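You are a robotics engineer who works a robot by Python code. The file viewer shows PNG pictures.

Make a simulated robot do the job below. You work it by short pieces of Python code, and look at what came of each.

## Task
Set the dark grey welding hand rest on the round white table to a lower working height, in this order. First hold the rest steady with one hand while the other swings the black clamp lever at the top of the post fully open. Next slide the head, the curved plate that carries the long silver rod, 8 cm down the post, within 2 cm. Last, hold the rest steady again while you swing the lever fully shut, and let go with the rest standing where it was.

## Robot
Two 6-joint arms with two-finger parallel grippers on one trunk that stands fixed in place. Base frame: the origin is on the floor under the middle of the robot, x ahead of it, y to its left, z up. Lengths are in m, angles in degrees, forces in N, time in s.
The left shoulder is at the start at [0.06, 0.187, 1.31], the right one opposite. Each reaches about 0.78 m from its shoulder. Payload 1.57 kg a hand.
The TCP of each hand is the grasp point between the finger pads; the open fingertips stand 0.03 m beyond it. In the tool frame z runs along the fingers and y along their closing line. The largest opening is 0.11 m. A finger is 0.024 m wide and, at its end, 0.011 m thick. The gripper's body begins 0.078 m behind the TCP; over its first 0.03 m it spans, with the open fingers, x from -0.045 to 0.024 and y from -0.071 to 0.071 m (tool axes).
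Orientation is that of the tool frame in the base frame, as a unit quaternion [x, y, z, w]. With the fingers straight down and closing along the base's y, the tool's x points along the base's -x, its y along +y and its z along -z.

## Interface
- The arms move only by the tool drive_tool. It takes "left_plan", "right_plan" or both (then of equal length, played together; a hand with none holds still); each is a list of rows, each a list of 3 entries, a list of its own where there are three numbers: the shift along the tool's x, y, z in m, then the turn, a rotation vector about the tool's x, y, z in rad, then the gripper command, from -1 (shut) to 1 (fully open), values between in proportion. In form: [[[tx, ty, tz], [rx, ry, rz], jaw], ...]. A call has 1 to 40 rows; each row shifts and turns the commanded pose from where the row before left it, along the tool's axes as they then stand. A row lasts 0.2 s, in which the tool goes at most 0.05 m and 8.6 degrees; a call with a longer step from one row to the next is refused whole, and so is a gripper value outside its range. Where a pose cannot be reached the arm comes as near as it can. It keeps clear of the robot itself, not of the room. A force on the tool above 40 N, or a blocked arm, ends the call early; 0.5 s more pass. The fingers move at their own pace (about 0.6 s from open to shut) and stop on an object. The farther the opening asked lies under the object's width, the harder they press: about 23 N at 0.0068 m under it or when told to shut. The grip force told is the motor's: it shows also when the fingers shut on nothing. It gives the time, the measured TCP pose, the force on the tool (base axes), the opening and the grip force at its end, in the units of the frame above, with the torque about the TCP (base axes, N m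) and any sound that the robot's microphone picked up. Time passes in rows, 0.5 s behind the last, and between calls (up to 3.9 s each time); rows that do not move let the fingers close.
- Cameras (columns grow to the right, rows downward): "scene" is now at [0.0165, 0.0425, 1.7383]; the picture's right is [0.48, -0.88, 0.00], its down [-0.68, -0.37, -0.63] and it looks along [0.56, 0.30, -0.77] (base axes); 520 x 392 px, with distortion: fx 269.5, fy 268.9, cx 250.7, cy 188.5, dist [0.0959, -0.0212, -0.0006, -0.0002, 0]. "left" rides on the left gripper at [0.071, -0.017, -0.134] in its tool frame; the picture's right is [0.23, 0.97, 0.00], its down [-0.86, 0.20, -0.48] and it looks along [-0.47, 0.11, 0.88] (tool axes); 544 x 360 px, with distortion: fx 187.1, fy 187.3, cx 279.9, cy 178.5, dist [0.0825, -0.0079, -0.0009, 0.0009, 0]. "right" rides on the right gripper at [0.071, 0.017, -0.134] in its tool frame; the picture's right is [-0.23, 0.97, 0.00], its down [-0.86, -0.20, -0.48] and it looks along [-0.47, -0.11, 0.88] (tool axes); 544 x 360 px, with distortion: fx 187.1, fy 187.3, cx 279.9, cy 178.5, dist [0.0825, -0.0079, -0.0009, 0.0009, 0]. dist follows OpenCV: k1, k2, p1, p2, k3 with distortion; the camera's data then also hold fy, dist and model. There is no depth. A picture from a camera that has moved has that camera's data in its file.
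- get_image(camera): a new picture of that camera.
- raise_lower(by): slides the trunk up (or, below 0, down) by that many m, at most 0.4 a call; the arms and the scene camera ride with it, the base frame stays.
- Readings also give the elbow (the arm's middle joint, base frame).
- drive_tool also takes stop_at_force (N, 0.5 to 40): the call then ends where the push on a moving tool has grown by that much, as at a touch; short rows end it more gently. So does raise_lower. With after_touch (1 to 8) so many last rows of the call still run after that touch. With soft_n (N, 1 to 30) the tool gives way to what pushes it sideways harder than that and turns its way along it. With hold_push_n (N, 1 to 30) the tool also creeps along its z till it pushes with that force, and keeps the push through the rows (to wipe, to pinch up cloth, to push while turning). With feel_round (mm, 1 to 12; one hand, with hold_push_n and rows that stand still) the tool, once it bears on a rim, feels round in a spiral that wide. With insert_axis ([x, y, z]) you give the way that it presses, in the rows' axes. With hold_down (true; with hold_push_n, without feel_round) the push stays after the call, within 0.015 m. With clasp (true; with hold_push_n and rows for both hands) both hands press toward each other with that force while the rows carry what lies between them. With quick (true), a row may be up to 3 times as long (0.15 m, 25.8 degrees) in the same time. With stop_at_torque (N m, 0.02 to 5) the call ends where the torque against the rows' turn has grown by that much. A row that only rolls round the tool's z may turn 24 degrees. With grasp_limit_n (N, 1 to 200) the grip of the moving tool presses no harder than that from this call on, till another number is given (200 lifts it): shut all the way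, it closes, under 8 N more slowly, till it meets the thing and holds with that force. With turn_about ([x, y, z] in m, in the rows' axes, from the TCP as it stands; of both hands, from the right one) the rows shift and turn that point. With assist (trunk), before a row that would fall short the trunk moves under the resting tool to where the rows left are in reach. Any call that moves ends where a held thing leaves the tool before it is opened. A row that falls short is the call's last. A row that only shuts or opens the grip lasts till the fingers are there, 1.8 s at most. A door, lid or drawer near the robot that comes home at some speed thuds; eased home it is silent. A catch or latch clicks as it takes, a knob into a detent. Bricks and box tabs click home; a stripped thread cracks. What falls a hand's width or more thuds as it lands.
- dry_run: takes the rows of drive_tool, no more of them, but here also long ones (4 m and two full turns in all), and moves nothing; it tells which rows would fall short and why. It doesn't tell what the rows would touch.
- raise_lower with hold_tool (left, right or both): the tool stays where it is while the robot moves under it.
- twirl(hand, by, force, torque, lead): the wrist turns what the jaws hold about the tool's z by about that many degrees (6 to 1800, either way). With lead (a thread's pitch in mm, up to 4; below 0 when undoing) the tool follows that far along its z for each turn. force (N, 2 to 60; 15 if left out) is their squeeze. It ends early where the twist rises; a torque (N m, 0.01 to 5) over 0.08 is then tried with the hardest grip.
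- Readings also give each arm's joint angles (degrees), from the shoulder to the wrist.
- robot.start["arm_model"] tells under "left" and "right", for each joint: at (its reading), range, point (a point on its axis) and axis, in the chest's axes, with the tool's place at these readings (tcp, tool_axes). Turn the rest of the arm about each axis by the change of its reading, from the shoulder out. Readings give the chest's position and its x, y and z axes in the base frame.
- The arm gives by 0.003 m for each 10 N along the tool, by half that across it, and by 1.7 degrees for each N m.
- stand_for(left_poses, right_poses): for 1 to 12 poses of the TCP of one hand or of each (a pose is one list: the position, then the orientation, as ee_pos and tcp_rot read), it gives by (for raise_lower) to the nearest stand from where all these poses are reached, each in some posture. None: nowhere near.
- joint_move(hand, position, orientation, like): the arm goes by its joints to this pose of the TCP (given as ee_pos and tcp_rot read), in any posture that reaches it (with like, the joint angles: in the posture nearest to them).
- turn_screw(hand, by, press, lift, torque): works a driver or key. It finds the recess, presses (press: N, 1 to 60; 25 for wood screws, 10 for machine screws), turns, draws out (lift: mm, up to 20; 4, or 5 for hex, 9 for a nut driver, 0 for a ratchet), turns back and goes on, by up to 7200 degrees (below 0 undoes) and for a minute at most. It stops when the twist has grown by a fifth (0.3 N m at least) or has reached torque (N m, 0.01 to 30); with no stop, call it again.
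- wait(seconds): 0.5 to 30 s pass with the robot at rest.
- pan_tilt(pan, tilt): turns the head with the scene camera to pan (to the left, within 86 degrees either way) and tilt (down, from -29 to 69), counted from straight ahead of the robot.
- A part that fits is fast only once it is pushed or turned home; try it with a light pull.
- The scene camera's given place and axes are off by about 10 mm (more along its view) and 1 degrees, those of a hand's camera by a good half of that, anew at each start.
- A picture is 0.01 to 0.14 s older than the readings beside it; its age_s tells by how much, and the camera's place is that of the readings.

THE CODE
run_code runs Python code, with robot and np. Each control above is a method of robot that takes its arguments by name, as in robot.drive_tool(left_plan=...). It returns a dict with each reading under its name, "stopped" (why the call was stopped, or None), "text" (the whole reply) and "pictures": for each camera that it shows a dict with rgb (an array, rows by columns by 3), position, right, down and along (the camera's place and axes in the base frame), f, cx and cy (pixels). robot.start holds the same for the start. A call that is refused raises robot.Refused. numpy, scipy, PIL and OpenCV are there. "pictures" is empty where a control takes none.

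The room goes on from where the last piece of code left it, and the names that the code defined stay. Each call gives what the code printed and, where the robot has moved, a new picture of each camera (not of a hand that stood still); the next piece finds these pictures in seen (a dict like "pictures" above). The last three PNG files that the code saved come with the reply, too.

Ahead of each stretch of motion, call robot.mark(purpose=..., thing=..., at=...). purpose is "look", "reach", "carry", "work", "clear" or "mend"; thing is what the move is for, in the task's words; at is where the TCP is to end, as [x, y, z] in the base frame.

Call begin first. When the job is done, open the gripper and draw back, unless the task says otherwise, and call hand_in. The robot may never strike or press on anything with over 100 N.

Request:
begin()

```text
The code runs in /workdir/runs/start0.
clock: 0.0
left_ee_pos: [0.3076, 0.3465, 1.4137]
left_tcp_rot: [0.0, 1.0, 0.0, -0.001]
left_ft_force: [-1.5, -0.5, -0.5]
left_moment: [0.02, 0.0, 0.01]
left_opening: 0.1099
left_grip_force: 0.0
left_joint angles: [32.4, 3.1, 0.0, 79.9, 0.0, 97.0, -32.4]
left_elbow: [0.102, 0.2145, 1.591]
right_ee_pos: [0.3429, -0.0159, 1.4567]
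right_tcp_rot: [0.001, 1.0, 0.0, -0.001]
right_ft_force: [0.4, -0.1, -0.3]
right_moment: [-0.02, 0.01, -0.04]
right_opening: 0.11
right_grip_force: 0.0
right_joint angles: [-31.0, 15.5, 0.0, 53.0, 0.0, 111.5, 31.0]
right_elbow: [0.1521, -0.1312, 1.5754]
trunk travel left (down, up): [-0.838, 0.152]
chest position: [-0.0005, 0.0012, 1.309]
chest axes: [[1.0, 0.0002, -0.0005], [-0.0002, 1.0, -0.0008], [0.0005, 0.0008, 1.0]]
head pan, tilt: [28.5, 50.6]
at 0 s; pictures: scene, right, left
```

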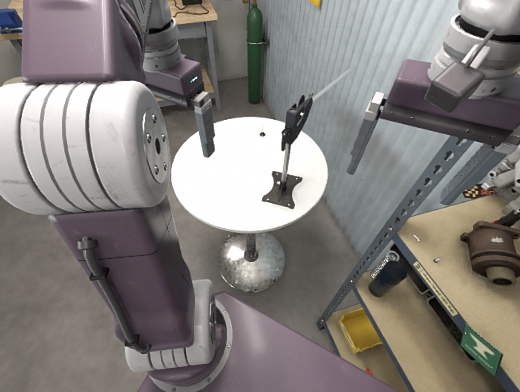

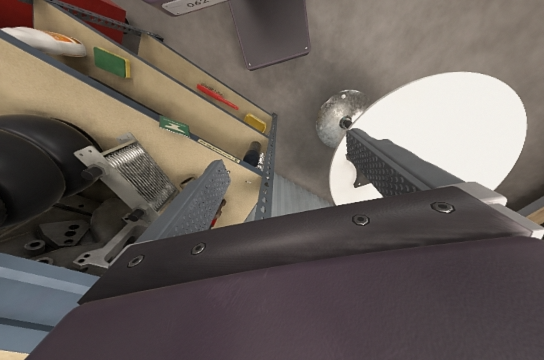

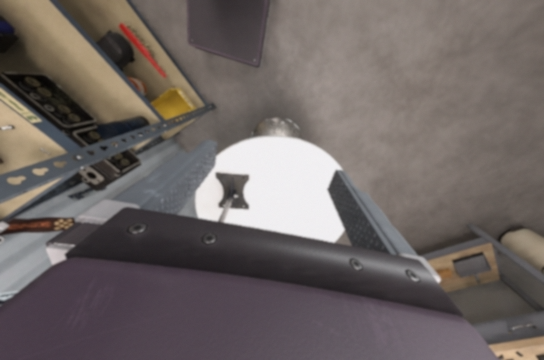

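```python
from PIL import Image
import json
S=robot.start
print(S.keys())
for k,v in S['pictures'].items():
    print(k,{a:(b if a!='rgb' else b.shape) for a,b in v.items()})
print(json.dumps(S['arm_model'],default=str))
def crop(p,box,s,name):
    im=Image.fromarray(p['rgb']).crop(box); im=im.resize((im.width*s,im.height*s),Image.BICUBIC); im.save(name)
crop(S['pictures']['scene'],(240,60,360,220),7,'a.png')
crop(S['pictures']['left'],(190,130,290,230),8,'b.png')
```

```text
dict_keys(['stopped', 'text', 'clock', 'left_ee_pos', 'left_tcp_rot', 'left_ft_force', 'left_moment', 'left_opening', 'left_grip_force', 'left_joint angles', 'left_elbow', 'right_ee_pos', 'right_tcp_rot', 'right_ft_force', 'right_moment', 'right_opening', 'right_grip_force', 'right_joint angles', 'right_elbow', 'trunk travel left (down, up)', 'chest position', 'chest axes', 'head pan, tilt', 'pictures', 'arm_model'])
scene {'position': array([0.0165, 0.0425, 1.7383]), 'right': array([ 4.771e-01, -8.788e-01,  5.000e-04]), 'down': array([-0.6792, -0.3691, -0.6344]), 'along': array([ 0.5577,  0.3024, -0.773 ]), 'f': 269.5, 'cx': 250.7, 'cy': 188.5, 'fy': 268.9, 'dist': array([ 0.0959, -0.0212, -0.0006, -0.0002,  0.    ]), 'model': 'radial', 'age_s': 0.035, 'rgb': (392, 520, 3)}
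right {'position': array([2.7110e-01, 8.0000e-04, 1.5899e+00]), 'right': array([ 0.2263,  0.974 , -0.0011]), 'down': array([ 0.8559, -0.1983,  0.4776]), 'along': array([ 0.4651, -0.1091, -0.8786]), 'f': 187.1, 'cx': 279.9, 'cy': 178.5, 'fy': 187.3, 'dist': array([ 0.0825, -0.0079, -0.0009,  0.0009,  0.    ]), 'model': 'radial', 'age_s': 0.036, 'rgb': (360, 544, 3)}
left {'position': array([0.2371, 0.3295, 1.5476]), 'right': array([-2.265e-01,  9.741e-01, -6.000e-04]), 'down': array([0.8555, 0.1992, 0.478 ]), 'along': array([ 0.4657,  0.1077, -0.8784]), 'f': 187.1, 'cx': 279.9, 'cy': 178.5, 'fy': 187.3, 'dist': array([ 0.0825, -0.0079, -0.0009,  0.0009,  0.    ]), 'model': 'radial', 'age_s': 0.027, 'rgb': (360, 544, 3)}
{"left": {"at": [32.42, 3.05, 0.0, 79.92, -0.01, 97.02, -32.41], "range": [[-129.0, 129.0], [-18.0, 155.0], [0.0, 0.0], [2.0, 147.0], [-164.0, 164.0], [-55.0, 115.0], [-172.0, 172.0]], "point": [[0.0594, 0.1864, -0.0995], [0.0593, 0.1863, 0.0005], [0.0631, 0.1887, 0.0861], [0.1001, 0.2121, 0.2841], [0.164, 0.2527, 0.3271], [0.3072, 0.3436, 0.3482], [0.3072, 0.3436, 0.2782]], "axis": [[-0.0005, -0.0008, 1.0], [-0.5361, 0.8441, 0.0004], [0.0, 0.0, 0.0], [-0.5361, 0.8441, 0.0004], [-0.8377, -0.532, -0.1232], [-0.5361, 0.8441, 0.0005], [-0.0006, -0.001, 1.0]], "slides": [false, false, false, false, false, false, false], "tcp": [0.3073, 0.3438, 0.1052], "tool_axes": [[-1.0, -0.0002, -0.0006], [-0.0002, 1.0, 0.001], [0.0006, 0.001, -1.0]]}, "right": {"at": [-31.01, 15.52, 0.0, 52.96, -0.01, 111.52, 31.0], "range": [[-129.0, 129.0], [-18.0, 155.0], [0.0, 0.0], [2.0, 147.0], [-164.0, 164.0], [-55.0, 115.0], [-172.0, 172.0]], "point": [[0.0594, -0.1884, -0.0998], [0.0593, -0.1884, 0.0002], [0.0789, -0.1767, 0.0828], [0.1523, -0.1327, 0.2666], [0.2058, -0.1005, 0.3273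], [0.3421, -0.0187, 0.3901], [0.3421, -0.0186, 0.3201]], "axis": [[0.0005, 0.0008, -1.0], [-0.5152, 0.8571, 0.0004], [0.0, 0.0, 0.0], [-0.5152, 0.8571, 0.0004], [0.7971, 0.4789, 0.3677], [-0.5151, 0.8571, 0.0003], [0.0006, 0.0008, -1.0]], "slides": [false, false, false, false, false, false, false], "tcp": [0.3422, -0.0185, 0.1471], "tool_axes": [[-1.0, -0.0001, -0.0006], [-0.0001, 1.0, 0.0008], [0.0006, 0.0008, -1.0]]}}
at 0 s; pictures: a.png, b.png
```

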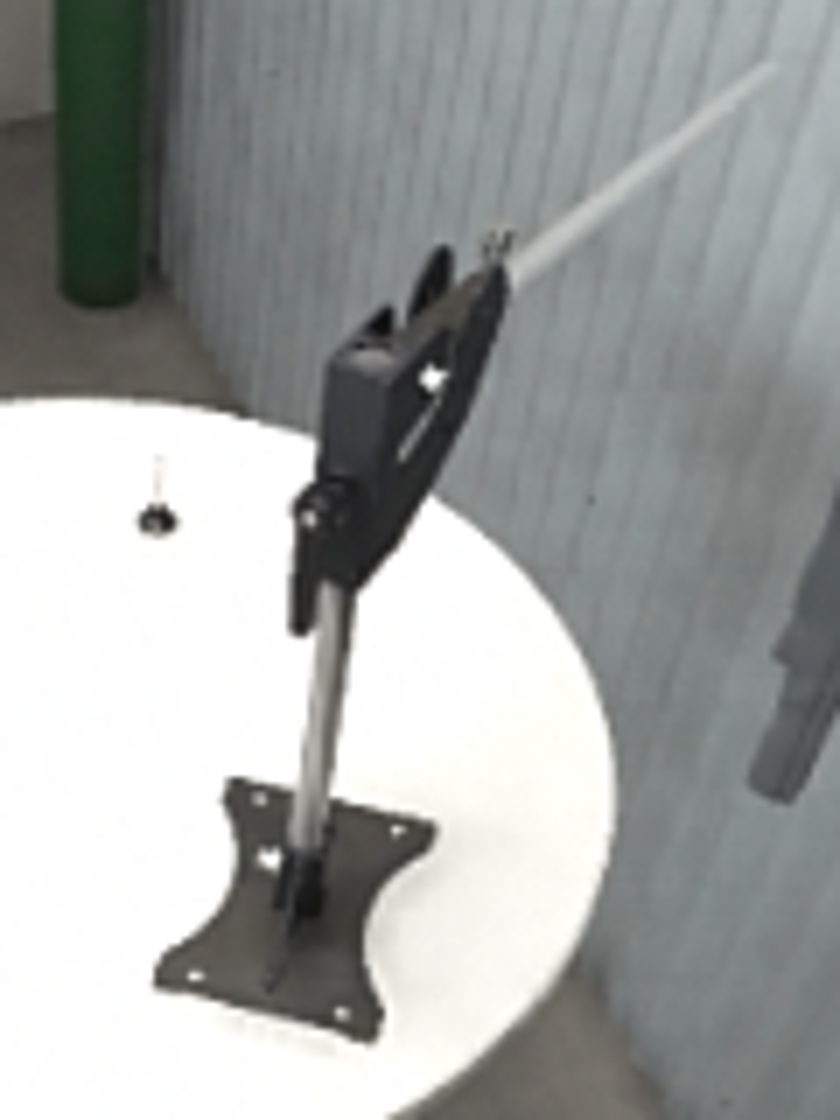

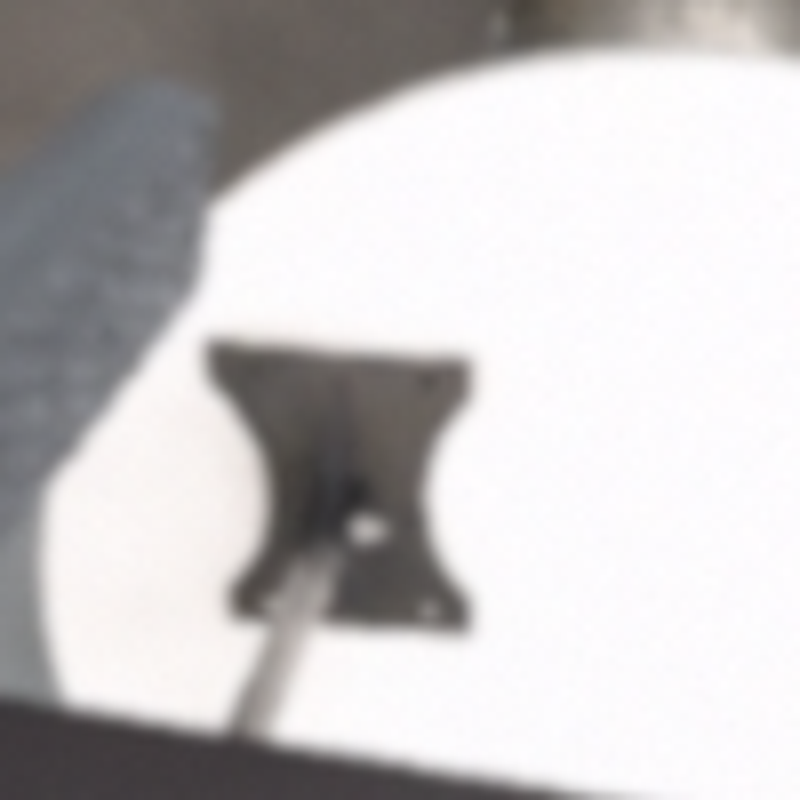

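```python
import cv2
from scipy.spatial.transform import Rotation as R
np.set_printoptions(precision=4,suppress=True)
def K(p): return np.array([[p['f'],0,p['cx']],[0,p.get('fy',p['f']),p['cy']],[0,0,1]])
def Rc(p): return np.stack([p['right'],p['down'],p['along']],1)
def ray(p,uv):
    n=cv2.undistortPoints(np.array([[uv]],float),K(p),np.array(p['dist']))[0,0]
    d=Rc(p)@np.array([n[0],n[1],1]); return np.array(p['position']),d/np.linalg.norm(d)
def proj(p,X):
    X=np.atleast_2d(np.array(X,float)); c=(X-p['position'])@Rc(p)
    return cv2.projectPoints(c,np.zeros(3),np.zeros(3),K(p),np.array(p['dist']))[0][:,0]
def tri(obs):
    A=np.zeros((3,3));b=np.zeros(3);rs=[ray(p,uv) for p,uv in obs]
    for o,d in rs:
        M=np.eye(3)-np.outer(d,d);A+=M;b+=M@o
    X=np.linalg.solve(A,b)
    return X,[round(float(np.linalg.norm(np.cross(X-o,d))),4) for o,d in rs]
def onz(p,uv,z):
    o,d=ray(p,uv);return o+d*(z-o[2])/d[2]
def un(uv,off,s): return (off[0]+(uv[0]+.5)/s-.5,off[1]+(uv[1]+.5)/s-.5)
P0=S['pictures']
sc=lambda uv:un(uv,(240,60),7); lc=lambda uv:un(uv,(190,130),8)
for n,a,b in [('NL',(153,980),(472,358)),('NR',(378,1040),(205,342)),('FR',(438,825),(230,615)),('FL',(228,777),(470,632)),('hole',(270,857),(367,528))]:
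    print(n,tri([(P0['scene'],sc(a)),(P0['left'],lc(b))]))
crop(P0['right'],(320,60,544,240),4,'a.png')
crop(P0['scene'],(0,0,520,392),2,'b.png')
```

```text
NL (array([0.5592, 0.2904, 0.9519]), [0.0024, 0.0024])
NR (array([0.5818, 0.1737, 0.9473]), [0.0013, 0.0013])
FR (array([0.7195, 0.1987, 0.9624]), [0.0003, 0.0003])
FL (array([0.6934, 0.3126, 0.9713]), [0.0032, 0.0032])
hole (array([0.6309, 0.2606, 0.9936]), [0.0019, 0.0019])
at 0 s; pictures: a.png, b.png
```

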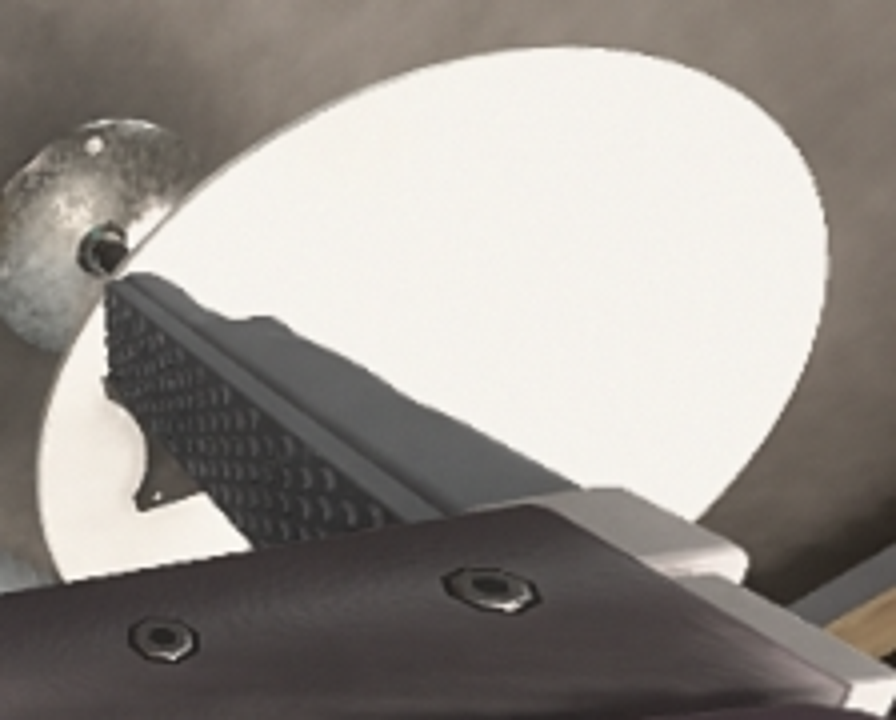

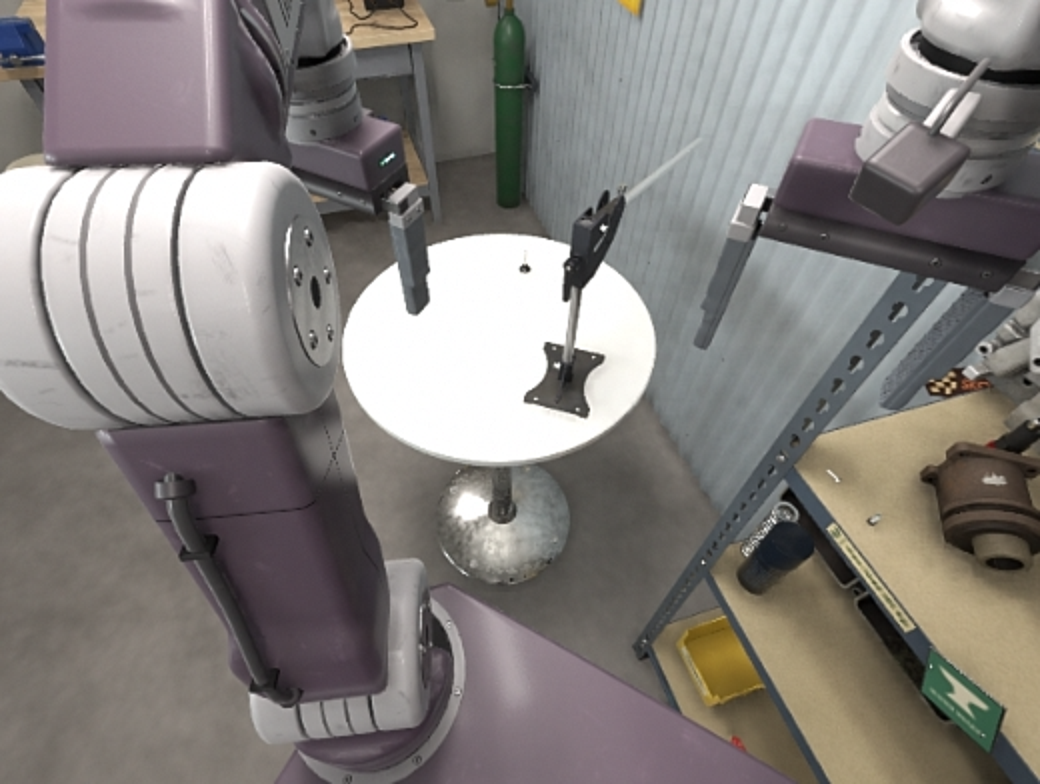

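```python
from scipy.optimize import least_squares
rc=lambda uv:un(uv,(320,60),4)
print('FR',tri([(P0['scene'],sc((438,825))),(P0['left'],lc((230,615))),(P0['right'],rc((141,511)))]))
print('FR',tri([(P0['left'],lc((230,615))),(P0['right'],rc((141,511)))]))
pts={'scene':[un(u,(0,0),2) for u in [(344,350),(500,234),(656,350),(500,462),(400,438),(600,264),(390,268),(610,432)]],
'right':[rc(u) for u in [(570,47),(828,255),(700,520),(42,480),(200,183),(750,105),(350,98)]],
'left':[lc(u) for u in [(620,48),(400,98),(250,175),(42,560),(65,700)]]+[(343,171),(320,149)]}
def res(x):
    return [np.linalg.norm(onz(P0[c],u,x[2])[:2]-x[:2])-x[3] for c in pts for u in pts[c]]
r=least_squares(res,[.65,.35,.95,.3]);print(r.x,r.fun)
print('foot',onz(P0['scene'],(321,326),0),onz(P0['left'],(213,106),0),onz(P0['right'],(277,114),0))
print('tablefoot',onz(P0['scene'],(251.5,261),0.0))
def atr(p,uv,xy):
    o,d=ray(p,uv); t=np.dot(np.array(xy)-o[:2],d[:2])/np.dot(d[:2],d[:2]); return o+t*d
for z in (0.93,0.95,0.97):
    c=[onz(P0['scene'],sc(u),z) for u in [(153,980),(378,1040),(438,825),(228,777),(298,905)]]
    print(z,np.array(c))
    for n,u in [('collar top',(305,850)),('head bottom',(338,580)),('head top',(365,360)),('lever pivot',(312,515)),('lever tip',(300,632))]:
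        print(n,atr(P0['scene'],sc(u),c[4][:2]))
```

```text
FR (array([0.7131, 0.198 , 0.9648]), [0.0029, 0.004, 0.0067])
FR (array([0.7134, 0.1982, 0.9619]), [0.0053, 0.0053])
[0.7046 0.4172 0.9418 0.3131] [ 0.0035  0.0085 -0.0011  0.0019  0.0065 -0.0061  0.0049  0.0048  0.0068
 -0.0011 -0.0057 -0.0046  0.012   0.0012  0.0074 -0.0075 -0.0076 -0.0052
  0.      0.0037 -0.011  -0.0113]
foot [ 0.5604 -0.1245  0.    ] [ 0.5601 -0.1219  0.    ] [ 0.5305 -0.0856  0.    ]
tablefoot [0.7117 0.4128 0.    ]
0.93 [[0.5716 0.2976 0.93  ]
 [0.5927 0.1768 0.93  ]
 [0.7484 0.2052 0.93  ]
 [0.7254 0.3269 0.93  ]
 [0.6562 0.2509 0.93  ]]
collar top [0.6561 0.2514 0.9764]
head bottom [0.6552 0.254  1.1638]
head top [0.6546 0.2558 1.2796]
lever pivot [0.65   0.2684 1.1992]
lever tip [0.6504 0.2673 1.1301]
0.95 [[0.5578 0.2913 0.95  ]
 [0.5784 0.1735 0.95  ]
 [0.7303 0.2012 0.95  ]
 [0.7079 0.3199 0.95  ]
 [0.6404 0.2457 0.95  ]]
collar top [0.6402 0.2462 0.9952]
head bottom [0.6394 0.2488 1.178 ]
head top [0.6388 0.2505 1.2909]
lever pivot [0.6343 0.2628 1.2125]
lever tip [0.6347 0.2617 1.1452]
0.97 [[0.5441 0.285  0.97  ]
 [0.5642 0.1701 0.97  ]
 [0.7122 0.1972 0.97  ]
 [0.6903 0.3129 0.97  ]
 [0.6245 0.2406 0.97  ]]
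collar top [0.6244 0.241  1.0141]
head bottom [0.6236 0.2435 1.1922]
head top [0.623  0.2453 1.3023]
lever pivot [0.6186 0.2572 1.2259]
lever tip [0.619  0.2562 1.1602]
at 0 s; pictures: none, as the robot has not moved
```

```python
AM=S['arm_model']
def fk(hand,q,chest):
    m=AM[hand]; Rm=np.eye(3); t=np.zeros(3); pts=[]
    for i in range(7):
        a=np.array(m['axis'][i]); p=np.array(m['point'][i])
        pts.append(Rm@p+t)
        if i==2: continue
        Ri=R.from_rotvec(a/np.linalg.norm(a)*np.radians(q[i]-m['at'][i])).as_matrix()
        t=t+Rm@(p-Ri@p); Rm=Rm@Ri
    C=np.array(S['chest axes']).T
    return C@(Rm@np.array(m['tcp'])+t)+chest, C@Rm@np.array(m['tool_axes']).T, (C@np.array(pts).T).T+chest
IDX=[0,1,3,4,5,6]
def ik(hand,pos,Rt,q0,chest):
    rg=np.array(AM[hand]['range'])[IDX]
    def full(x):
        q=np.zeros(7);q[IDX]=x;return q
    def f(x):
        p,Rr,_=fk(hand,full(x),chest)
        return np.r_[(p-pos)*1000,np.degrees(R.from_matrix(Rr.T@Rt).as_rotvec())*3]
    x0=np.clip(np.array(q0,float)[IDX],rg[:,0]+.01,rg[:,1]-.01)
    r=least_squares(f,x0,bounds=(rg[:,0],rg[:,1]))
    return full(r.x),float(np.linalg.norm(r.fun))
def ori(az,pitch,roll=0):
    # tool z at azimuth az, pitched down by pitch; roll 0: camera underneath, y level
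    a,p=np.radians([az,pitch])
    z=np.array([np.cos(a)*np.cos(p),np.sin(a)*np.cos(p),-np.sin(p)]); y=np.array([-np.sin(a),np.cos(a),0]); x=np.cross(y,z)
    return np.stack([x,y,z],1)@R.from_rotvec([0,0,np.radians(roll)]).as_matrix()
ch0=np.array(S['chest position'])
print(fk('left',S['left_joint angles'],ch0)[0])
for dz in (0,-.1,-.15,-.2,-.25,-.3,-.35):
    ch=ch0+[0,0,dz]
    for pitch in (10,20,30):
        q,e=ik('right',np.array([.64,.245,1.025]),ori(37,pitch),[-37,70,0,40,0,10,0],ch)
        print(dz,pitch,q.round(0),round(e,1))
    for pitch in (0,20):
        q,e=ik('left',np.array([.61,.262,1.15]),ori(10,pitch),[8,50,0,90,0,-30,0],ch)
        q2,e2=ik('left',np.array([.61,.262,1.07]),ori(10,pitch),[8,50,0,90,0,-30,0],ch)
        print('    left',pitch,q.round(0),round(e,1),q2.round(0),round(e2,1))
print('shelf edge',[onz(P0['left'],u,0.05) for u in [(205,103),(118,0)]],[onz(P0['right'],u,0.05) for u in [(272,112),(165,40)]])
print('shelf top corner',tri([(P0['scene'],(397,232)),(P0['right'],(262,170))]))
print('wall',[onz(P0['scene'],u,0) for u in [(265,100),(358,252)]])
```

```text
[0.3071 0.3452 1.4136]
0 10 [-36. 110.   0.  14.  -1. -24.   1.] 0.8
0 20 [-36.  97.   0.  31.  -2. -19.   1.] 0.0
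0 30 [-36.  96.   0.  24. -36.  -1.  36.] 0.0
    left 0 [  6.  50.   0. 114.   5. -55.  -1.] 58.9 [  6.  63.   0. 104.   5. -55.  -1.] 72.3
    left 20 [  6.  49.   0. 117.   4. -55.  -1.] 2.9 [  6.  61.   0. 109.   4. -55.  -1.] 16.7
-0.1 10 [-36.  80.   0.  56.  -1. -36.   1.] 0.0
-0.1 20 [-36.  75.   0.  56.  -1. -21.   1.] 0.0
-0.1 30 [-36.  74.   0.  48.  -9.  -3.   9.] 0.0
    left 0 [  6.  36.   0. 120.   5. -55.  -2.] 35.5 [  6.  47.   0. 115.   5. -55.  -2.] 54.7
    left 20 [  6.  31.   0. 120.   6. -41.  -3.] 0.0 [  6.  46.   0. 119.   5. -54.  -1.] 0.0
-0.15 10 [-36.  71.   0.  63.  -1. -34.   1.] 0.0
-0.15 20 [-36.  68.   0.  60.  -2. -18.   1.] 0.0
-0.15 30 [-36.  68.   0.  51.  16.   2. -16.] 0.0
    left 0 [  6.  30.   0. 122.   5. -55.  -2.] 21.7 [  6.  40.   0. 119.   5. -55.  -2.] 43.1
    left 20 [  6.  24.   0. 118.   7. -31.  -5.] 0.0 [  6.  36.   0. 120.   5. -46.  -2.] 0.0
-0.2 10 [-36.  64.   0.  66.  -1. -30.   1.] 0.0
-0.2 20 [-36.  61.   0.  62.  -2. -13.   2.] 0.0
-0.2 30 [-36.  62.   0.  50.   3.   8.  -4.] 0.0
    left 0 [  6.  25.   0. 122.   5. -55.  -3.] 7.1 [  6.  33.   0. 121.   5. -55.  -2.] 30.1
    left 20 [  6.  17.   0. 114.  10. -21.  -8.] 0.0 [  6.  28.   0. 119.   6. -37.  -4.] 0.0
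-0.25 10 [-36.  58.   0.  67.  -1. -25.   1.] 0.0
-0.25 20 [-36.  56.   0.  60.  -4.  -7.   4.] 0.0
-0.25 30 [-36.  59.   0.  46.   2.  15.  -2.] 0.0
    left 0 [  6.  19.   0. 120.   5. -49.  -4.] 0.0 [  6.  28.   0. 122.   5. -55.  -2.] 16.0
    left 20 [  6.  12.   0. 108.  20. -11. -18.] 0.0 [  6.  21.   0. 116.   8. -27.  -6.] 0.0
-0.3 10 [-36.  53.   0.  65.  -2. -18.   2.] 0.0
-0.3 20 [-36.  53.   0.  56.  19.   1. -19.] 0.0
-0.3 30 [-36.  58.   0.  36.   1.  26.  -1.] 0.0
    left 0 [  6.  13.   0. 116.   7. -39.  -5.] 0.0 [  6.  23.   0. 122.   5. -55.  -3.] 1.0
    left 20 [  6.  10.   0. 100.  98.  -4. -97.] 0.0 [  6.  15.   0. 112.  13. -17. -11.] 0.0
-0.35 10 [-36.  49.   0.  61.  -3. -10.   3.] 0.0
-0.35 20 [-36.  51.   0.  48.   3.  11.  -3.] 0.0
-0.35 30 [-36.  64.   0.  14.   1.  41.  -1.] 3.9
    left 0 [  6.   9.   0. 109.   9. -28.  -8.] 0.0 [  6.  16.   0. 119.   6. -45.  -4.] 0.0
    left 20 [  6.   8.   0.  90. -18.  12.  19.] 0.0 [  6.  11.   0. 105.  32.  -7. -30.] 0.0
shelf edge [array([ 0.5432, -0.1642,  0.05  ]), array([ 0.1248, -0.6363,  0.05  ])] [array([ 0.4993, -0.1173,  0.05  ]), array([-0.061 , -0.6799,  0.05  ])]
shelf top corner (array([ 0.4417, -0.0858,  1.2102]), [0.005, 0.005])
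wall [array([2.4838, 1.1978, 0.    ]), array([ 1.125 , -0.1971,  0.    ])]
at 0 s; pictures: none, as the robot has not moved
```

```python
robot.mark(purpose="reach",thing="welding hand rest",at=[0.343,-0.016,1.207])
r=robot.raise_lower(by=-0.25); print(r['text'])
r=robot.pan_tilt(pan=20,tilt=30); print(r['text'])
P1={c:robot.get_image(camera=c)['pictures'][c] for c in ('scene','left','right')}
print(proj(P1['scene'],[[.64,.245,.95],[.64,.245,1.3]]))
crop(P1['scene'],(215,85,335,275),6,'a.png')
```

```text
clock: 3.6
left_ee_pos: [0.3079, 0.3457, 1.1651]
left_tcp_rot: [0.0, 1.0, -0.001, -0.001]
left_ft_force: [-1.2, 0.4, -0.7]
left_moment: [-0.01, 0.02, 0.01]
left_opening: 0.1099
left_grip_force: 0.0
left_joint angles: [32.4, 3.2, 0.0, 79.5, 0.0, 97.3, -32.4]
left_elbow: [0.1013, 0.2123, 1.3424]
right_ee_pos: [0.3426, -0.0163, 1.2063]
right_tcp_rot: [0.001, 1.0, -0.001, -0.001]
right_ft_force: [0.3, 0.1, -0.3]
right_moment: [0.02, 0.0, -0.01]
right_opening: 0.11
right_grip_force: 0.0
right_joint angles: [-31.1, 15.6, 0.0, 52.8, 0.0, 111.7, 31.1]
right_elbow: [0.1513, -0.1322, 1.3269]
trunk travel left (down, up): [-0.588, 0.402]
chest position: [-0.0006, 0.0006, 1.0597]
chest axes: [[1.0, 0.0, -0.0005], [0.0, 1.0, -0.0008], [0.0005, 0.0008, 1.0]]
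head pan, tilt: [28.5, 50.6]
clock: 4.8
left_ee_pos: [0.3078, 0.3457, 1.1646]
left_tcp_rot: [0.0, 1.0, -0.001, -0.002]
left_ft_force: [0.5, 0.2, -0.5]
left_moment: [-0.02, -0.01, 0.03]
left_opening: 0.1099
left_grip_force: 0.2
left_joint angles: [32.4, 3.1, 0.0, 79.7, 0.0, 97.2, -32.4]
left_elbow: [0.1022, 0.2139, 1.3428]
right_ee_pos: [0.3425, -0.0164, 1.206]
right_tcp_rot: [0.001, 1.0, -0.001, -0.001]
right_ft_force: [0.2, 0.2, 0.4]
right_moment: [-0.01, -0.02, 0.02]
right_opening: 0.11
right_grip_force: 0.1
right_joint angles: [-31.1, 15.6, 0.0, 52.9, 0.0, 111.5, 31.1]
right_elbow: [0.1513, -0.1322, 1.3269]
trunk travel left (down, up): [-0.588, 0.402]
chest position: [-0.0006, 0.0007, 1.0597]
chest axes: [[1.0, 0.0, -0.0005], [0.0, 1.0, -0.0008], [0.0005, 0.0008, 1.0]]
head pan, tilt: [20.1, 30.0]
[[254.2626 245.3173]
 [255.2912 136.9869]]
at 5 s; pictures: scene, right, left, a.png
```

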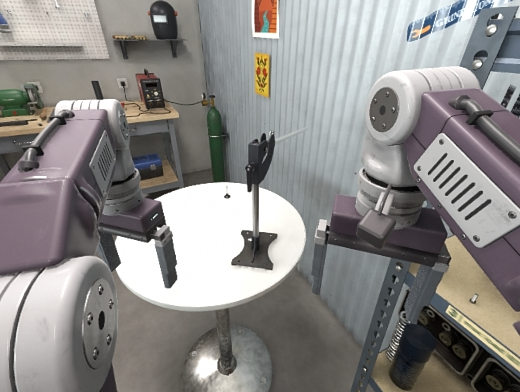

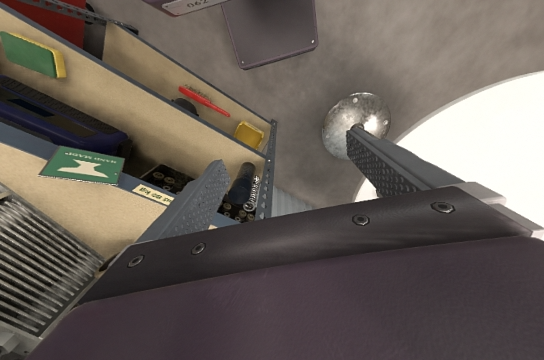

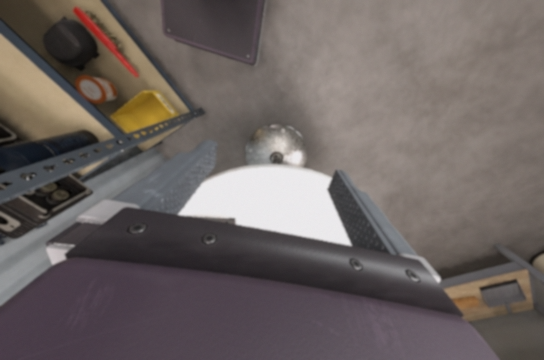

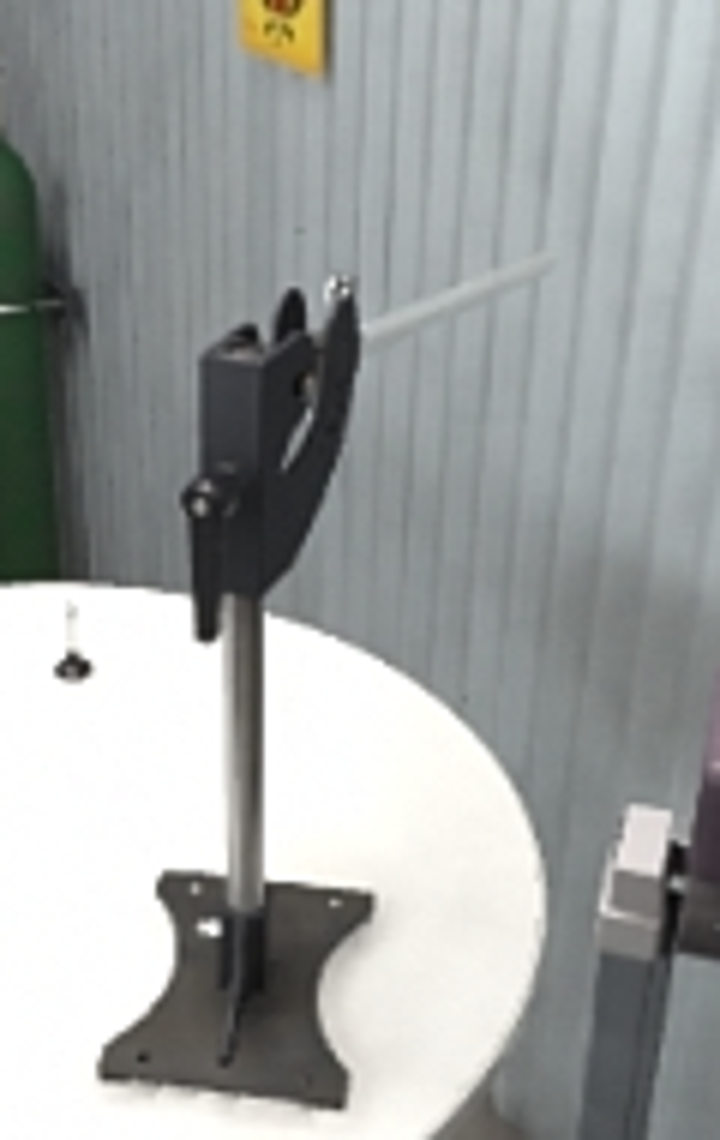

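```python
s1=lambda uv:un(uv,(215,85),6)
for n,a,b in [('NL',(153,980),(100,1074)),('NR',(378,1040),(346,1104)),('FR',(438,825),(373,896)),('FL',(228,777),(160,873)),('knob',(270,857),(209,927)),('collar',(305,850),(245,912)),('bottom',(338,582),(243,597)),('top',(365,360),(236,354)),('pivot',(311,516),(202,503)),('tip',(300,634),(206,640)),('screw',(497,240),(339,287)),('rodend',(775,66),(556,260)),('horn',(442,245),(295,287))]:
    print(n,tri([(P0['scene'],sc(a)),(P1['scene'],s1(b))]))
def avg(c,n=8):
    ps=[robot.get_image(camera=c)['pictures'][c] for i in range(n)]
    p=dict(ps[-1]); p['rgb']=np.mean([q['rgb'] for q in ps],0).round().astype(np.uint8); return p
def gcrop(p,box,s,name,g=0.55,rot=False):
    a=(255*(p['rgb']/255.)**g).astype(np.uint8)
    im=Image.fromarray(a).crop(box); im=im.resize((im.width*s,im.height*s),Image.BICUBIC)
    if rot: im=im.rotate(180)
    im.save(name)
P1['scene']=avg('scene')
gcrop(P1['scene'],(235,125,290,200),14,'a.png')
gcrop(P0['scene'],(270,85,325,160),14,'b.png')
```

```text
NL (array([0.604 , 0.3109, 0.8839]), [0.0015, 0.0015])
NR (array([0.616 , 0.1803, 0.898 ]), [0.0019, 0.0019])
FR (array([0.778 , 0.21  , 0.8979]), [0.0018, 0.0018])
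FL (array([0.7555, 0.3373, 0.8965]), [0.0015, 0.0015])
knob (array([0.6764, 0.2761, 0.9361]), [0.0015, 0.0015])
collar (array([0.6782, 0.2566, 0.9509]), [0.0019, 0.0019])
bottom (array([0.6711, 0.2571, 1.1489]), [0.002, 0.002])
top (array([0.6649, 0.2582, 1.2725]), [0.001, 0.001])
pivot (array([0.6278, 0.2601, 1.2176]), [0.0008, 0.0008])
tip (array([0.6335, 0.2604, 1.1455]), [0.0007, 0.0007])
screw (array([0.7795, 0.2447, 1.268 ]), [0.0002, 0.0002])
rodend (array([1.202 , 0.2069, 1.1603]), [0.0049, 0.0049])
horn (array([0.7571, 0.2613, 1.2731]), [0.0013, 0.0013])
at 5 s; pictures: a.png, b.png
```

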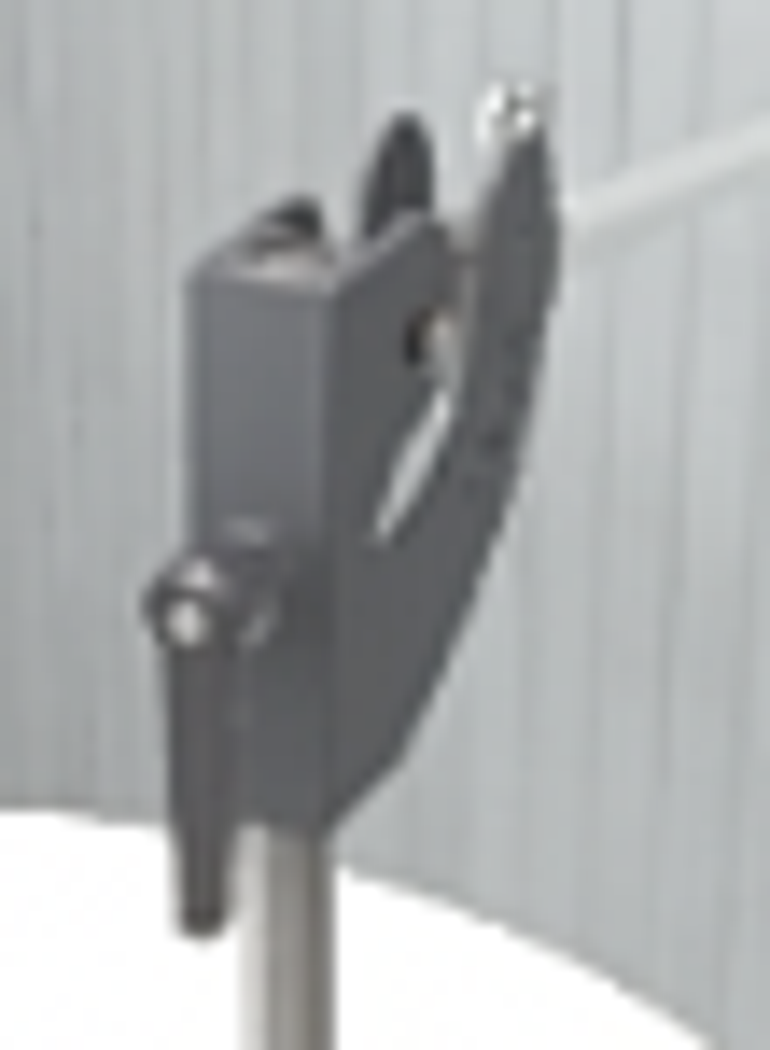

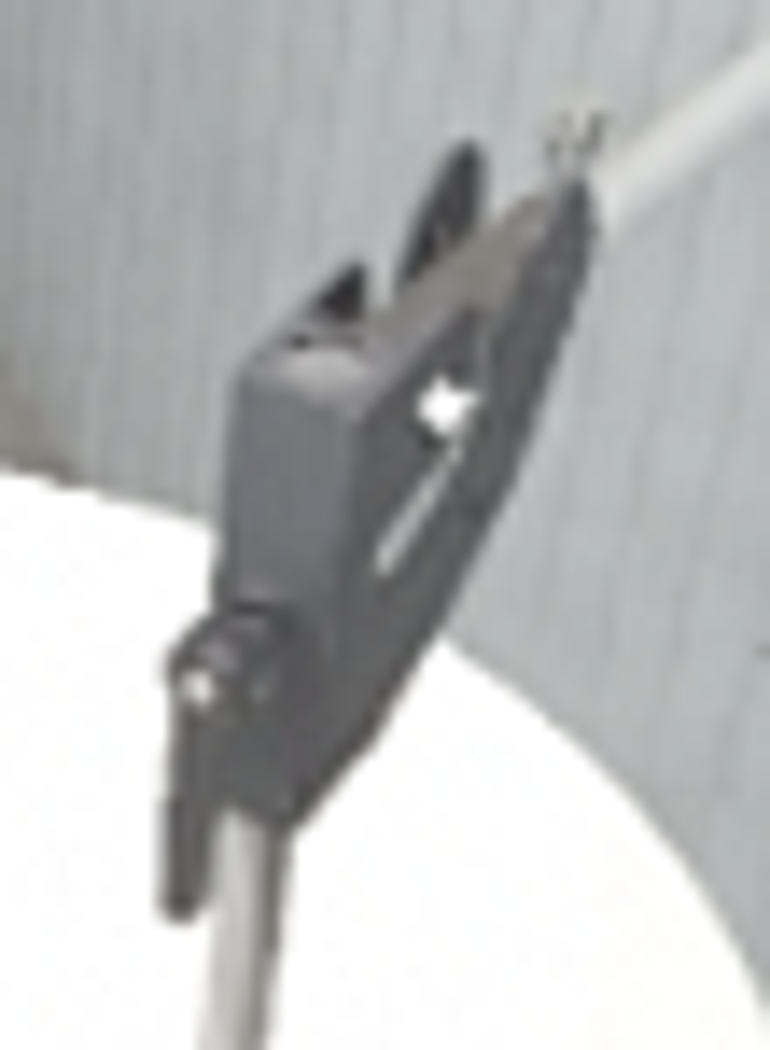

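```python
cur=r
def pose(h,rr=None):
    rr=rr or cur
    return np.array(rr[h+'_ee_pos']),R.from_quat(rr[h+'_tcp_rot']).as_matrix()
def ease(n):
    t=np.arange(1,n+1)/n; return t*t*(3-2*t)
def path(p0,R0,p1,R1,n,via=None,rot_end=1.0):
    rv=R.from_matrix(R0.T@R1).as_rotvec(); out=[]
    cp=[np.array(p0,float)]+[np.array(v,float) for v in (via or [])]+[np.array(p1,float)]
    for s in ease(n):
        c=cp
        while len(c)>1: c=[a*(1-s)+b*s for a,b in zip(c[:-1],c[1:])]
        out.append((c[0],R0@R.from_rotvec(rv*min(1,s/rot_end)).as_matrix()))
    return out
def jw(o): return float(np.clip(o/0.055-1,-1,1))
def rows(p0,R0,poses,jaw):
    out=[]
    if np.isscalar(jaw): jaw=[jaw]*len(poses)
    for (p,Rm),j in zip(poses,jaw):
        out.append([(R0.T@(p-p0)).tolist(),R.from_matrix(R0.T@Rm).as_rotvec().tolist(),float(j)]); p0,R0=p,Rm
    return out
def chk(h,poses,q=None,every=3,ch=None):
    q=q if q is not None else cur[h+'_joint angles']; ch=np.array(cur['chest position']) if ch is None else ch
    for i,(p,Rm) in enumerate(poses):
        q,e=ik(h,p,Rm,q,ch)
        if i%every==0 or i==len(poses)-1 or e>1: print(h,i,p.round(3),q.round(0),round(e,1))
    return q
n=18
pl=path(*pose('left'),[.52,.272,1.205],ori(-7,14),n)
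pr=path(*pose('right'),[.535,.105,1.12],ori(50,6),n)
chk('left',pl);chk('right',pr)
LP=rows(*pose('left'),pl,1);RP=rows(*pose('right'),pr,1)
print(robot.dry_run(left_plan=LP,right_plan=RP)['text'])
def overlay(p,pts,name,s=2,box=None,g=1):
    box=box or (0,0,p['rgb'].shape[1],p['rgb'].shape[0])
    im=Image.fromarray((255*(p['rgb']/255.)**g).astype(np.uint8)).crop(box); a=np.array(im.resize((im.width*s,im.height*s),Image.BICUBIC))
    for u in proj(p,pts):
        if np.all(np.abs(u)<5000): cv2.circle(a,(int(round((u[0]-box[0]+.5)*s-.5)),int(round((u[1]-box[1]+.5)*s-.5))),3,(255,0,0),-1)
    Image.fromarray(a).save(name)
up=[[.56,-.123,z] for z in np.arange(0,1.7,.1)]
overlay(P1['scene'],up,'a.png'); overlay(P1['left'],up[:13],'b.png')
```

```text
left 0 [0.31  0.345 1.165] [ 32.   3.   0.  79.   0.  97. -33.] 0.0
left 3 [0.335 0.336 1.17 ] [ 33.   1.   0.  82.   6.  90. -33.] 0.0
left 6 [0.379 0.321 1.178] [ 33.  -5.   0.  91.  16.  74. -37.] 0.0
left 9 [0.432 0.303 1.188] [ 33.  -9.   0. 103.  33.  53. -49.] 0.0
left 12 [0.48  0.286 1.197] [ 30.  -9.   0. 114.  63.  36. -76.] 0.0
left 15 [0.513 0.275 1.204] [  27.   -5.    0.  120.   98.   33. -110.] 0.0
left 17 [0.52  0.272 1.205] [  27.   -4.    0.  121.  105.   34. -118.] 0.0
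right 0 [ 0.344 -0.015  1.205] [-31.  16.   0.  53.  -0. 111.  31.] 0.0
right 3 [ 0.367 -0.001  1.195] [-32.  10.   0.  65.  -1.  94.  27.] 0.0
right 6 [0.407 0.024 1.177] [-31.   2.   0.  86.   0.  64.  17.] 0.0
right 9 [0.455 0.054 1.156] [-27.  -1.   0. 106.  18.  26. -10.] 0.0
right 12 [0.499 0.082 1.136] [ -22.    8.    0.  117.  120.   23. -123.] 0.0
right 15 [0.528 0.101 1.123] [ -19.   20.    0.  116.  136.   45. -150.] 0.0
right 17 [0.535 0.105 1.12 ] [ -19.   23.    0.  114.  137.   50. -153.] 0.0
every row is in reach
at 5 s; pictures: scene, a.png, b.png
```

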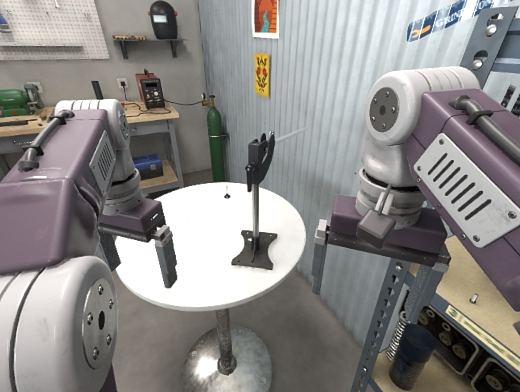

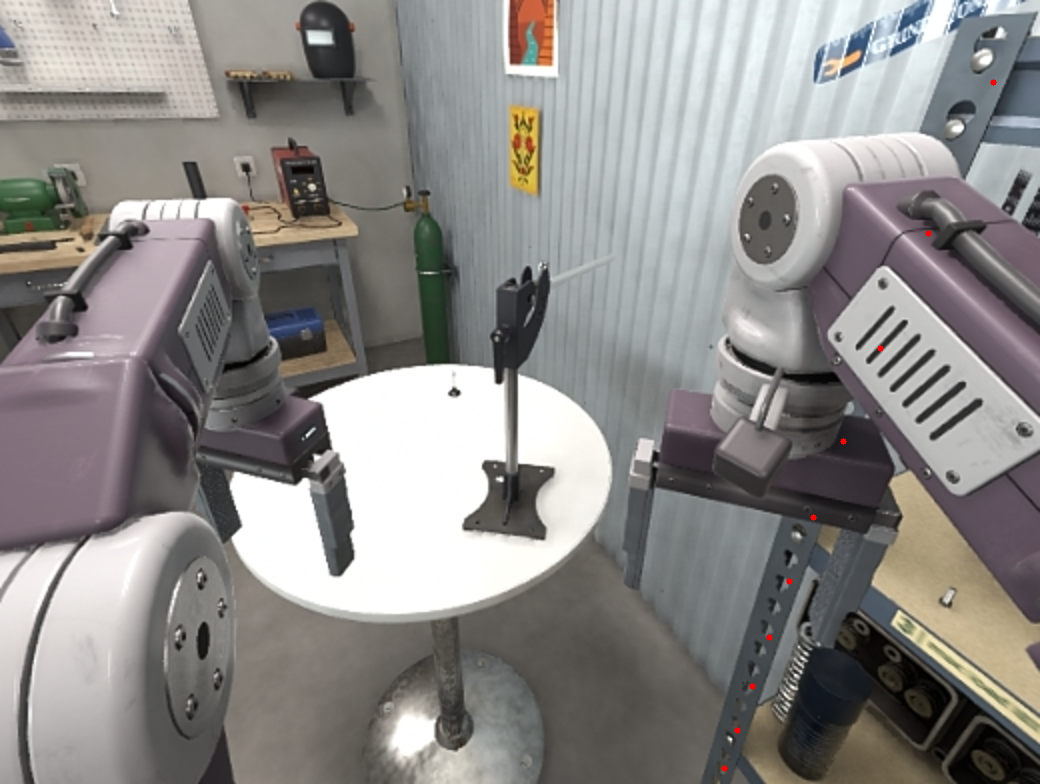

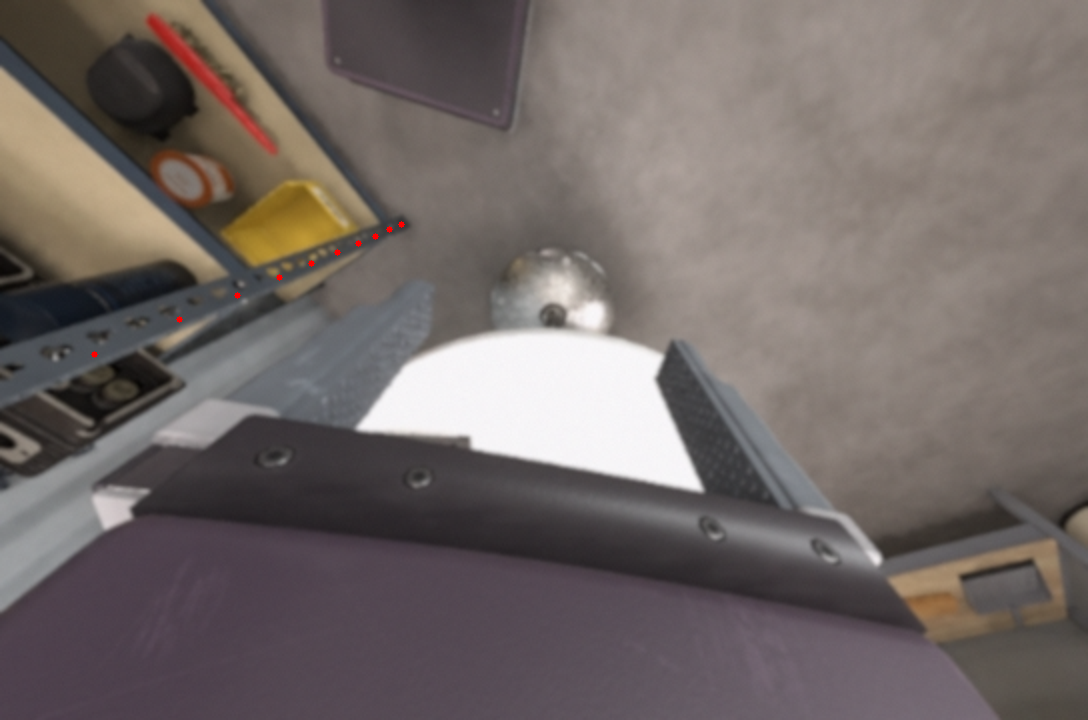

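```python
ch=np.array(cur['chest position'])
def jpath(h,p1,R1,qg,n):
    q0=np.array(cur[h+'_joint angles']); q1,e=ik(h,np.array(p1),R1,qg,ch); print(h,q1.round(0),e)
    pm,Rm=pose(h); off=pm-fk(h,q0,ch)[0]
    sx=q0[5]/(q0[5]-q1[5]); out=[]
    for s in ease(n):
        q=q0+(q1-q0)*s
        q[4]=q0[4]+(q1[4]-q0[4])*s**2; q[6]=q0[6]+(q1[6]+q1[4]-q0[6]-q0[4])*s-(q[4]-q0[4])
        p,Rr,_=fk(h,q,ch); out.append((p+off*(1-s),Rr))
    return out
n=20
pl=jpath('left',[.52,.275,1.19],ori(3,4),[10,0,0,120,-10,-25,10],n)
pr=jpath('right',[.535,.11,1.12],ori(48,6),[-19,23,0,114,-43,-50,27],n)
chk('left',pl,every=2);chk('right',pr,every=2)
LP=rows(*pose('left'),pl,1);RP=rows(*pose('right'),pr,1)
print(max(np.degrees(np.linalg.norm(x[1])) for x in LP+RP))
print(robot.dry_run(left_plan=LP,right_plan=RP)['text'])
```

```text
left [ 19.  -3.   0. 134. -25. -40.  19.] 3.2628782615538565e-13
right [-21.  23.   0. 115. -38. -48.  24.] 1.1593459085158803e-12
left 0 [0.311 0.347 1.163] [ 32.   3.   0.  80.  -0.  96. -32.] 0.0
left 2 [0.33  0.355 1.153] [ 32.   3.   0.  83.  -0.  89. -31.] 0.0
left 4 [0.364 0.369 1.14 ] [ 30.   2.   0.  88.  -1.  76. -28.] 0.0
left 6 [0.404 0.384 1.129] [ 29.   2.   0.  95.  -2.  59. -23.] 0.0
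left 8 [0.445 0.395 1.128] [ 27.   1.   0. 103.  -5.  39. -17.] 0.0
left 10 [0.48  0.393 1.136] [ 25.  -0.   0. 111.  -8.  18.  -9.] 0.0
left 12 [0.506 0.374 1.152] [ 23.  -1.   0. 118. -15.  -1.   1.] 0.0
left 14 [0.52  0.339 1.169] [ 21.  -2.   0. 125. -18. -18.   8.] 0.0
left 16 [0.523 0.303 1.182] [ 20.  -2.   0. 130. -22. -31.  14.] 0.0
left 18 [0.521 0.278 1.189] [ 19.  -3.   0. 133. -25. -39.  18.] 0.0
left 19 [0.52  0.275 1.19 ] [ 19.  -3.   0. 134. -25. -40.  19.] 0.0
right 0 [ 0.346 -0.015  1.204] [-31.  16.   0.  53.  -0. 110.  31.] 0.0
right 2 [ 0.374 -0.003  1.19 ] [-30.  16.   0.  56.  -0. 102.  29.] 0.0
right 4 [0.422 0.013 1.167] [-29.  17.   0.  62.  -1.  87.  25.] 0.0
right 6 [0.482 0.025 1.144] [-28.  18.   0.  70.  -3.  67.  22.] 0.0
right 8 [0.54  0.031 1.128] [-27.  19.   0.  79.  -7.  44.  19.] 0.0
right 10 [0.582 0.037 1.121] [-25.  20.   0.  88. -13.  20.  18.] 0.0
right 12 [0.598 0.052 1.12 ] [-24.  21.   0.  97. -20.  -3.  19.] 0.0
right 14 [0.587 0.075 1.12 ] [-22.  22.   0. 105. -27. -23.  21.] 0.0
right 16 [0.56  0.096 1.12 ] [-21.  23.   0. 111. -34. -38.  23.] 0.0
right 18 [0.538 0.108 1.12 ] [-21.  23.   0. 114. -37. -47.  24.] 0.0
right 19 [0.535 0.11  1.12 ] [-21.  23.   0. 115. -38. -48.  24.] 0.0
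7.369893630843716
every row is in reach
at 5 s; pictures: scene
```

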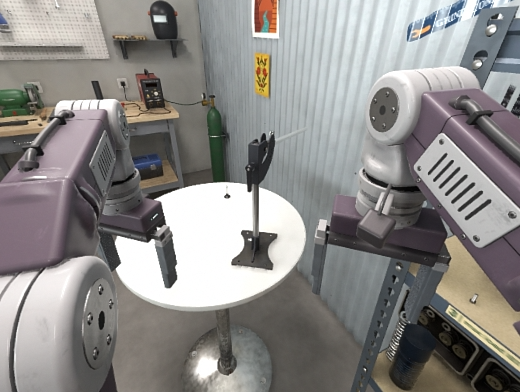

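```python
def jpath2(h,p1,R1,qg,n):
    q0=np.array(cur[h+'_joint angles']); p1=np.array(p1); q1,e=ik(h,p1,R1,qg,ch); print(h,q1.round(0),e)
    pm,Rm=pose(h); out=[]
    for s in ease(n):
        q=q0+(q1-q0)*s
        q[4]=q0[4]+(q1[4]-q0[4])*s**2; q[6]=q0[6]+(q1[6]+q1[4]-q0[6]-q0[4])*s-(q[4]-q0[4])
        p=pm+(p1-pm)*s
        def f(x):
            q[[0,1,3]]=x; return fk(h,q,ch)[0]-p
        q[[0,1,3]]=least_squares(f,q[[0,1,3]].copy()).x
        out.append((p,fk(h,q,ch)[1]))
    return out
n=20
pl=jpath2('left',[.53,.28,1.195],ori(0,5),[10,0,0,120,-10,-25,10],n)
pr=jpath2('right',[.57,.115,1.125],ori(51,3),[-19,23,0,114,-43,-50,27],n)
chk('left',pl,every=2);chk('right',pr,every=2)
LP=rows(*pose('left'),pl,1);RP=rows(*pose('right'),pr,1)
print(max(np.degrees(np.linalg.norm(x[1])) for x in LP+RP))
print(robot.dry_run(left_plan=LP,right_plan=RP)['text'])
```

```text
left [ 22.  -1.   0. 129. -37. -39.  28.] 5.009740515839671e-13
right [-18.  30.   0. 104. -45. -51.  30.] 2.3530173705398957e-13
left 0 [0.309 0.345 1.165] [ 32.   3.   0.  80.  -0.  96. -32.] 0.0
left 2 [0.321 0.342 1.166] [ 30.  -1.   0.  85.  -0.  89. -31.] 0.0
left 4 [0.343 0.335 1.169] [ 27.  -8.   0.  93.  -1.  76. -28.] 0.0
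left 6 [0.37  0.327 1.173] [ 22. -14.   0. 104.  -3.  59. -23.] 0.0
left 8 [0.402 0.318 1.178] [ 18. -18.   0. 114.  -7.  39. -16.] 0.6
left 9 [0.419 0.313 1.18 ] [ 16. -18.   0. 117.  -9.  30. -11.] 3.7
left 10 [0.436 0.308 1.182] [ 15. -18.   0. 122. -12.  20.  -7.] 3.4
left 12 [0.467 0.299 1.186] [ 15. -16.   0. 129. -19.  -1.   4.] 0.0
left 14 [0.495 0.29  1.19 ] [ 17. -11.   0. 131. -26. -18.  14.] 0.0
left 16 [0.517 0.284 1.193] [ 20.  -5.   0. 130. -32. -31.  22.] 0.0
left 18 [0.528 0.28  1.195] [ 22.  -1.   0. 129. -36. -38.  27.] 0.0
left 19 [0.53  0.28  1.195] [ 22.  -1.   0. 129. -37. -39.  28.] 0.0
right 0 [ 0.344 -0.015  1.205] [-31.  15.   0.  54.  -0. 110.  31.] 0.0
right 2 [ 0.356 -0.008  1.201] [-31.  12.   0.  60.  -0. 102.  28.] 0.0
right 4 [0.378 0.004 1.193] [-32.   7.   0.  71.  -1.  86.  25.] 0.0
right 6 [0.407 0.021 1.183] [-33.   2.   0.  84.  -4.  66.  22.] 0.0
right 8 [0.439 0.039 1.172] [-34.  -1.   0.  97.  -8.  43.  20.] 0.0
right 10 [0.473 0.059 1.159] [-33.   0.   0. 107. -15.  18.  20.] 0.0
right 12 [0.506 0.078 1.148] [-30.   6.   0. 113. -23.  -5.  22.] 0.0
right 14 [0.534 0.094 1.138] [-25.  14.   0. 113. -32. -25.  25.] 0.0
right 16 [0.556 0.107 1.13 ] [-20.  23.   0. 109. -40. -41.  28.] 0.0
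right 18 [0.568 0.114 1.126] [-18.  29.   0. 105. -44. -50.  30.] 0.0
right 19 [0.57  0.115 1.125] [-18.  30.   0. 104. -45. -51.  30.] 0.0
7.409602595302711
left hand would fall short: row 9, 10, 14, 15 (row 9: joint 2 at its end (1 is at the shoulder); short by 0.007 m and 3.0 degrees; another posture of the arm reaches the last pose; with assist the robot looks for a place from which the rows are in reach)
at 5 s; pictures: scene
```

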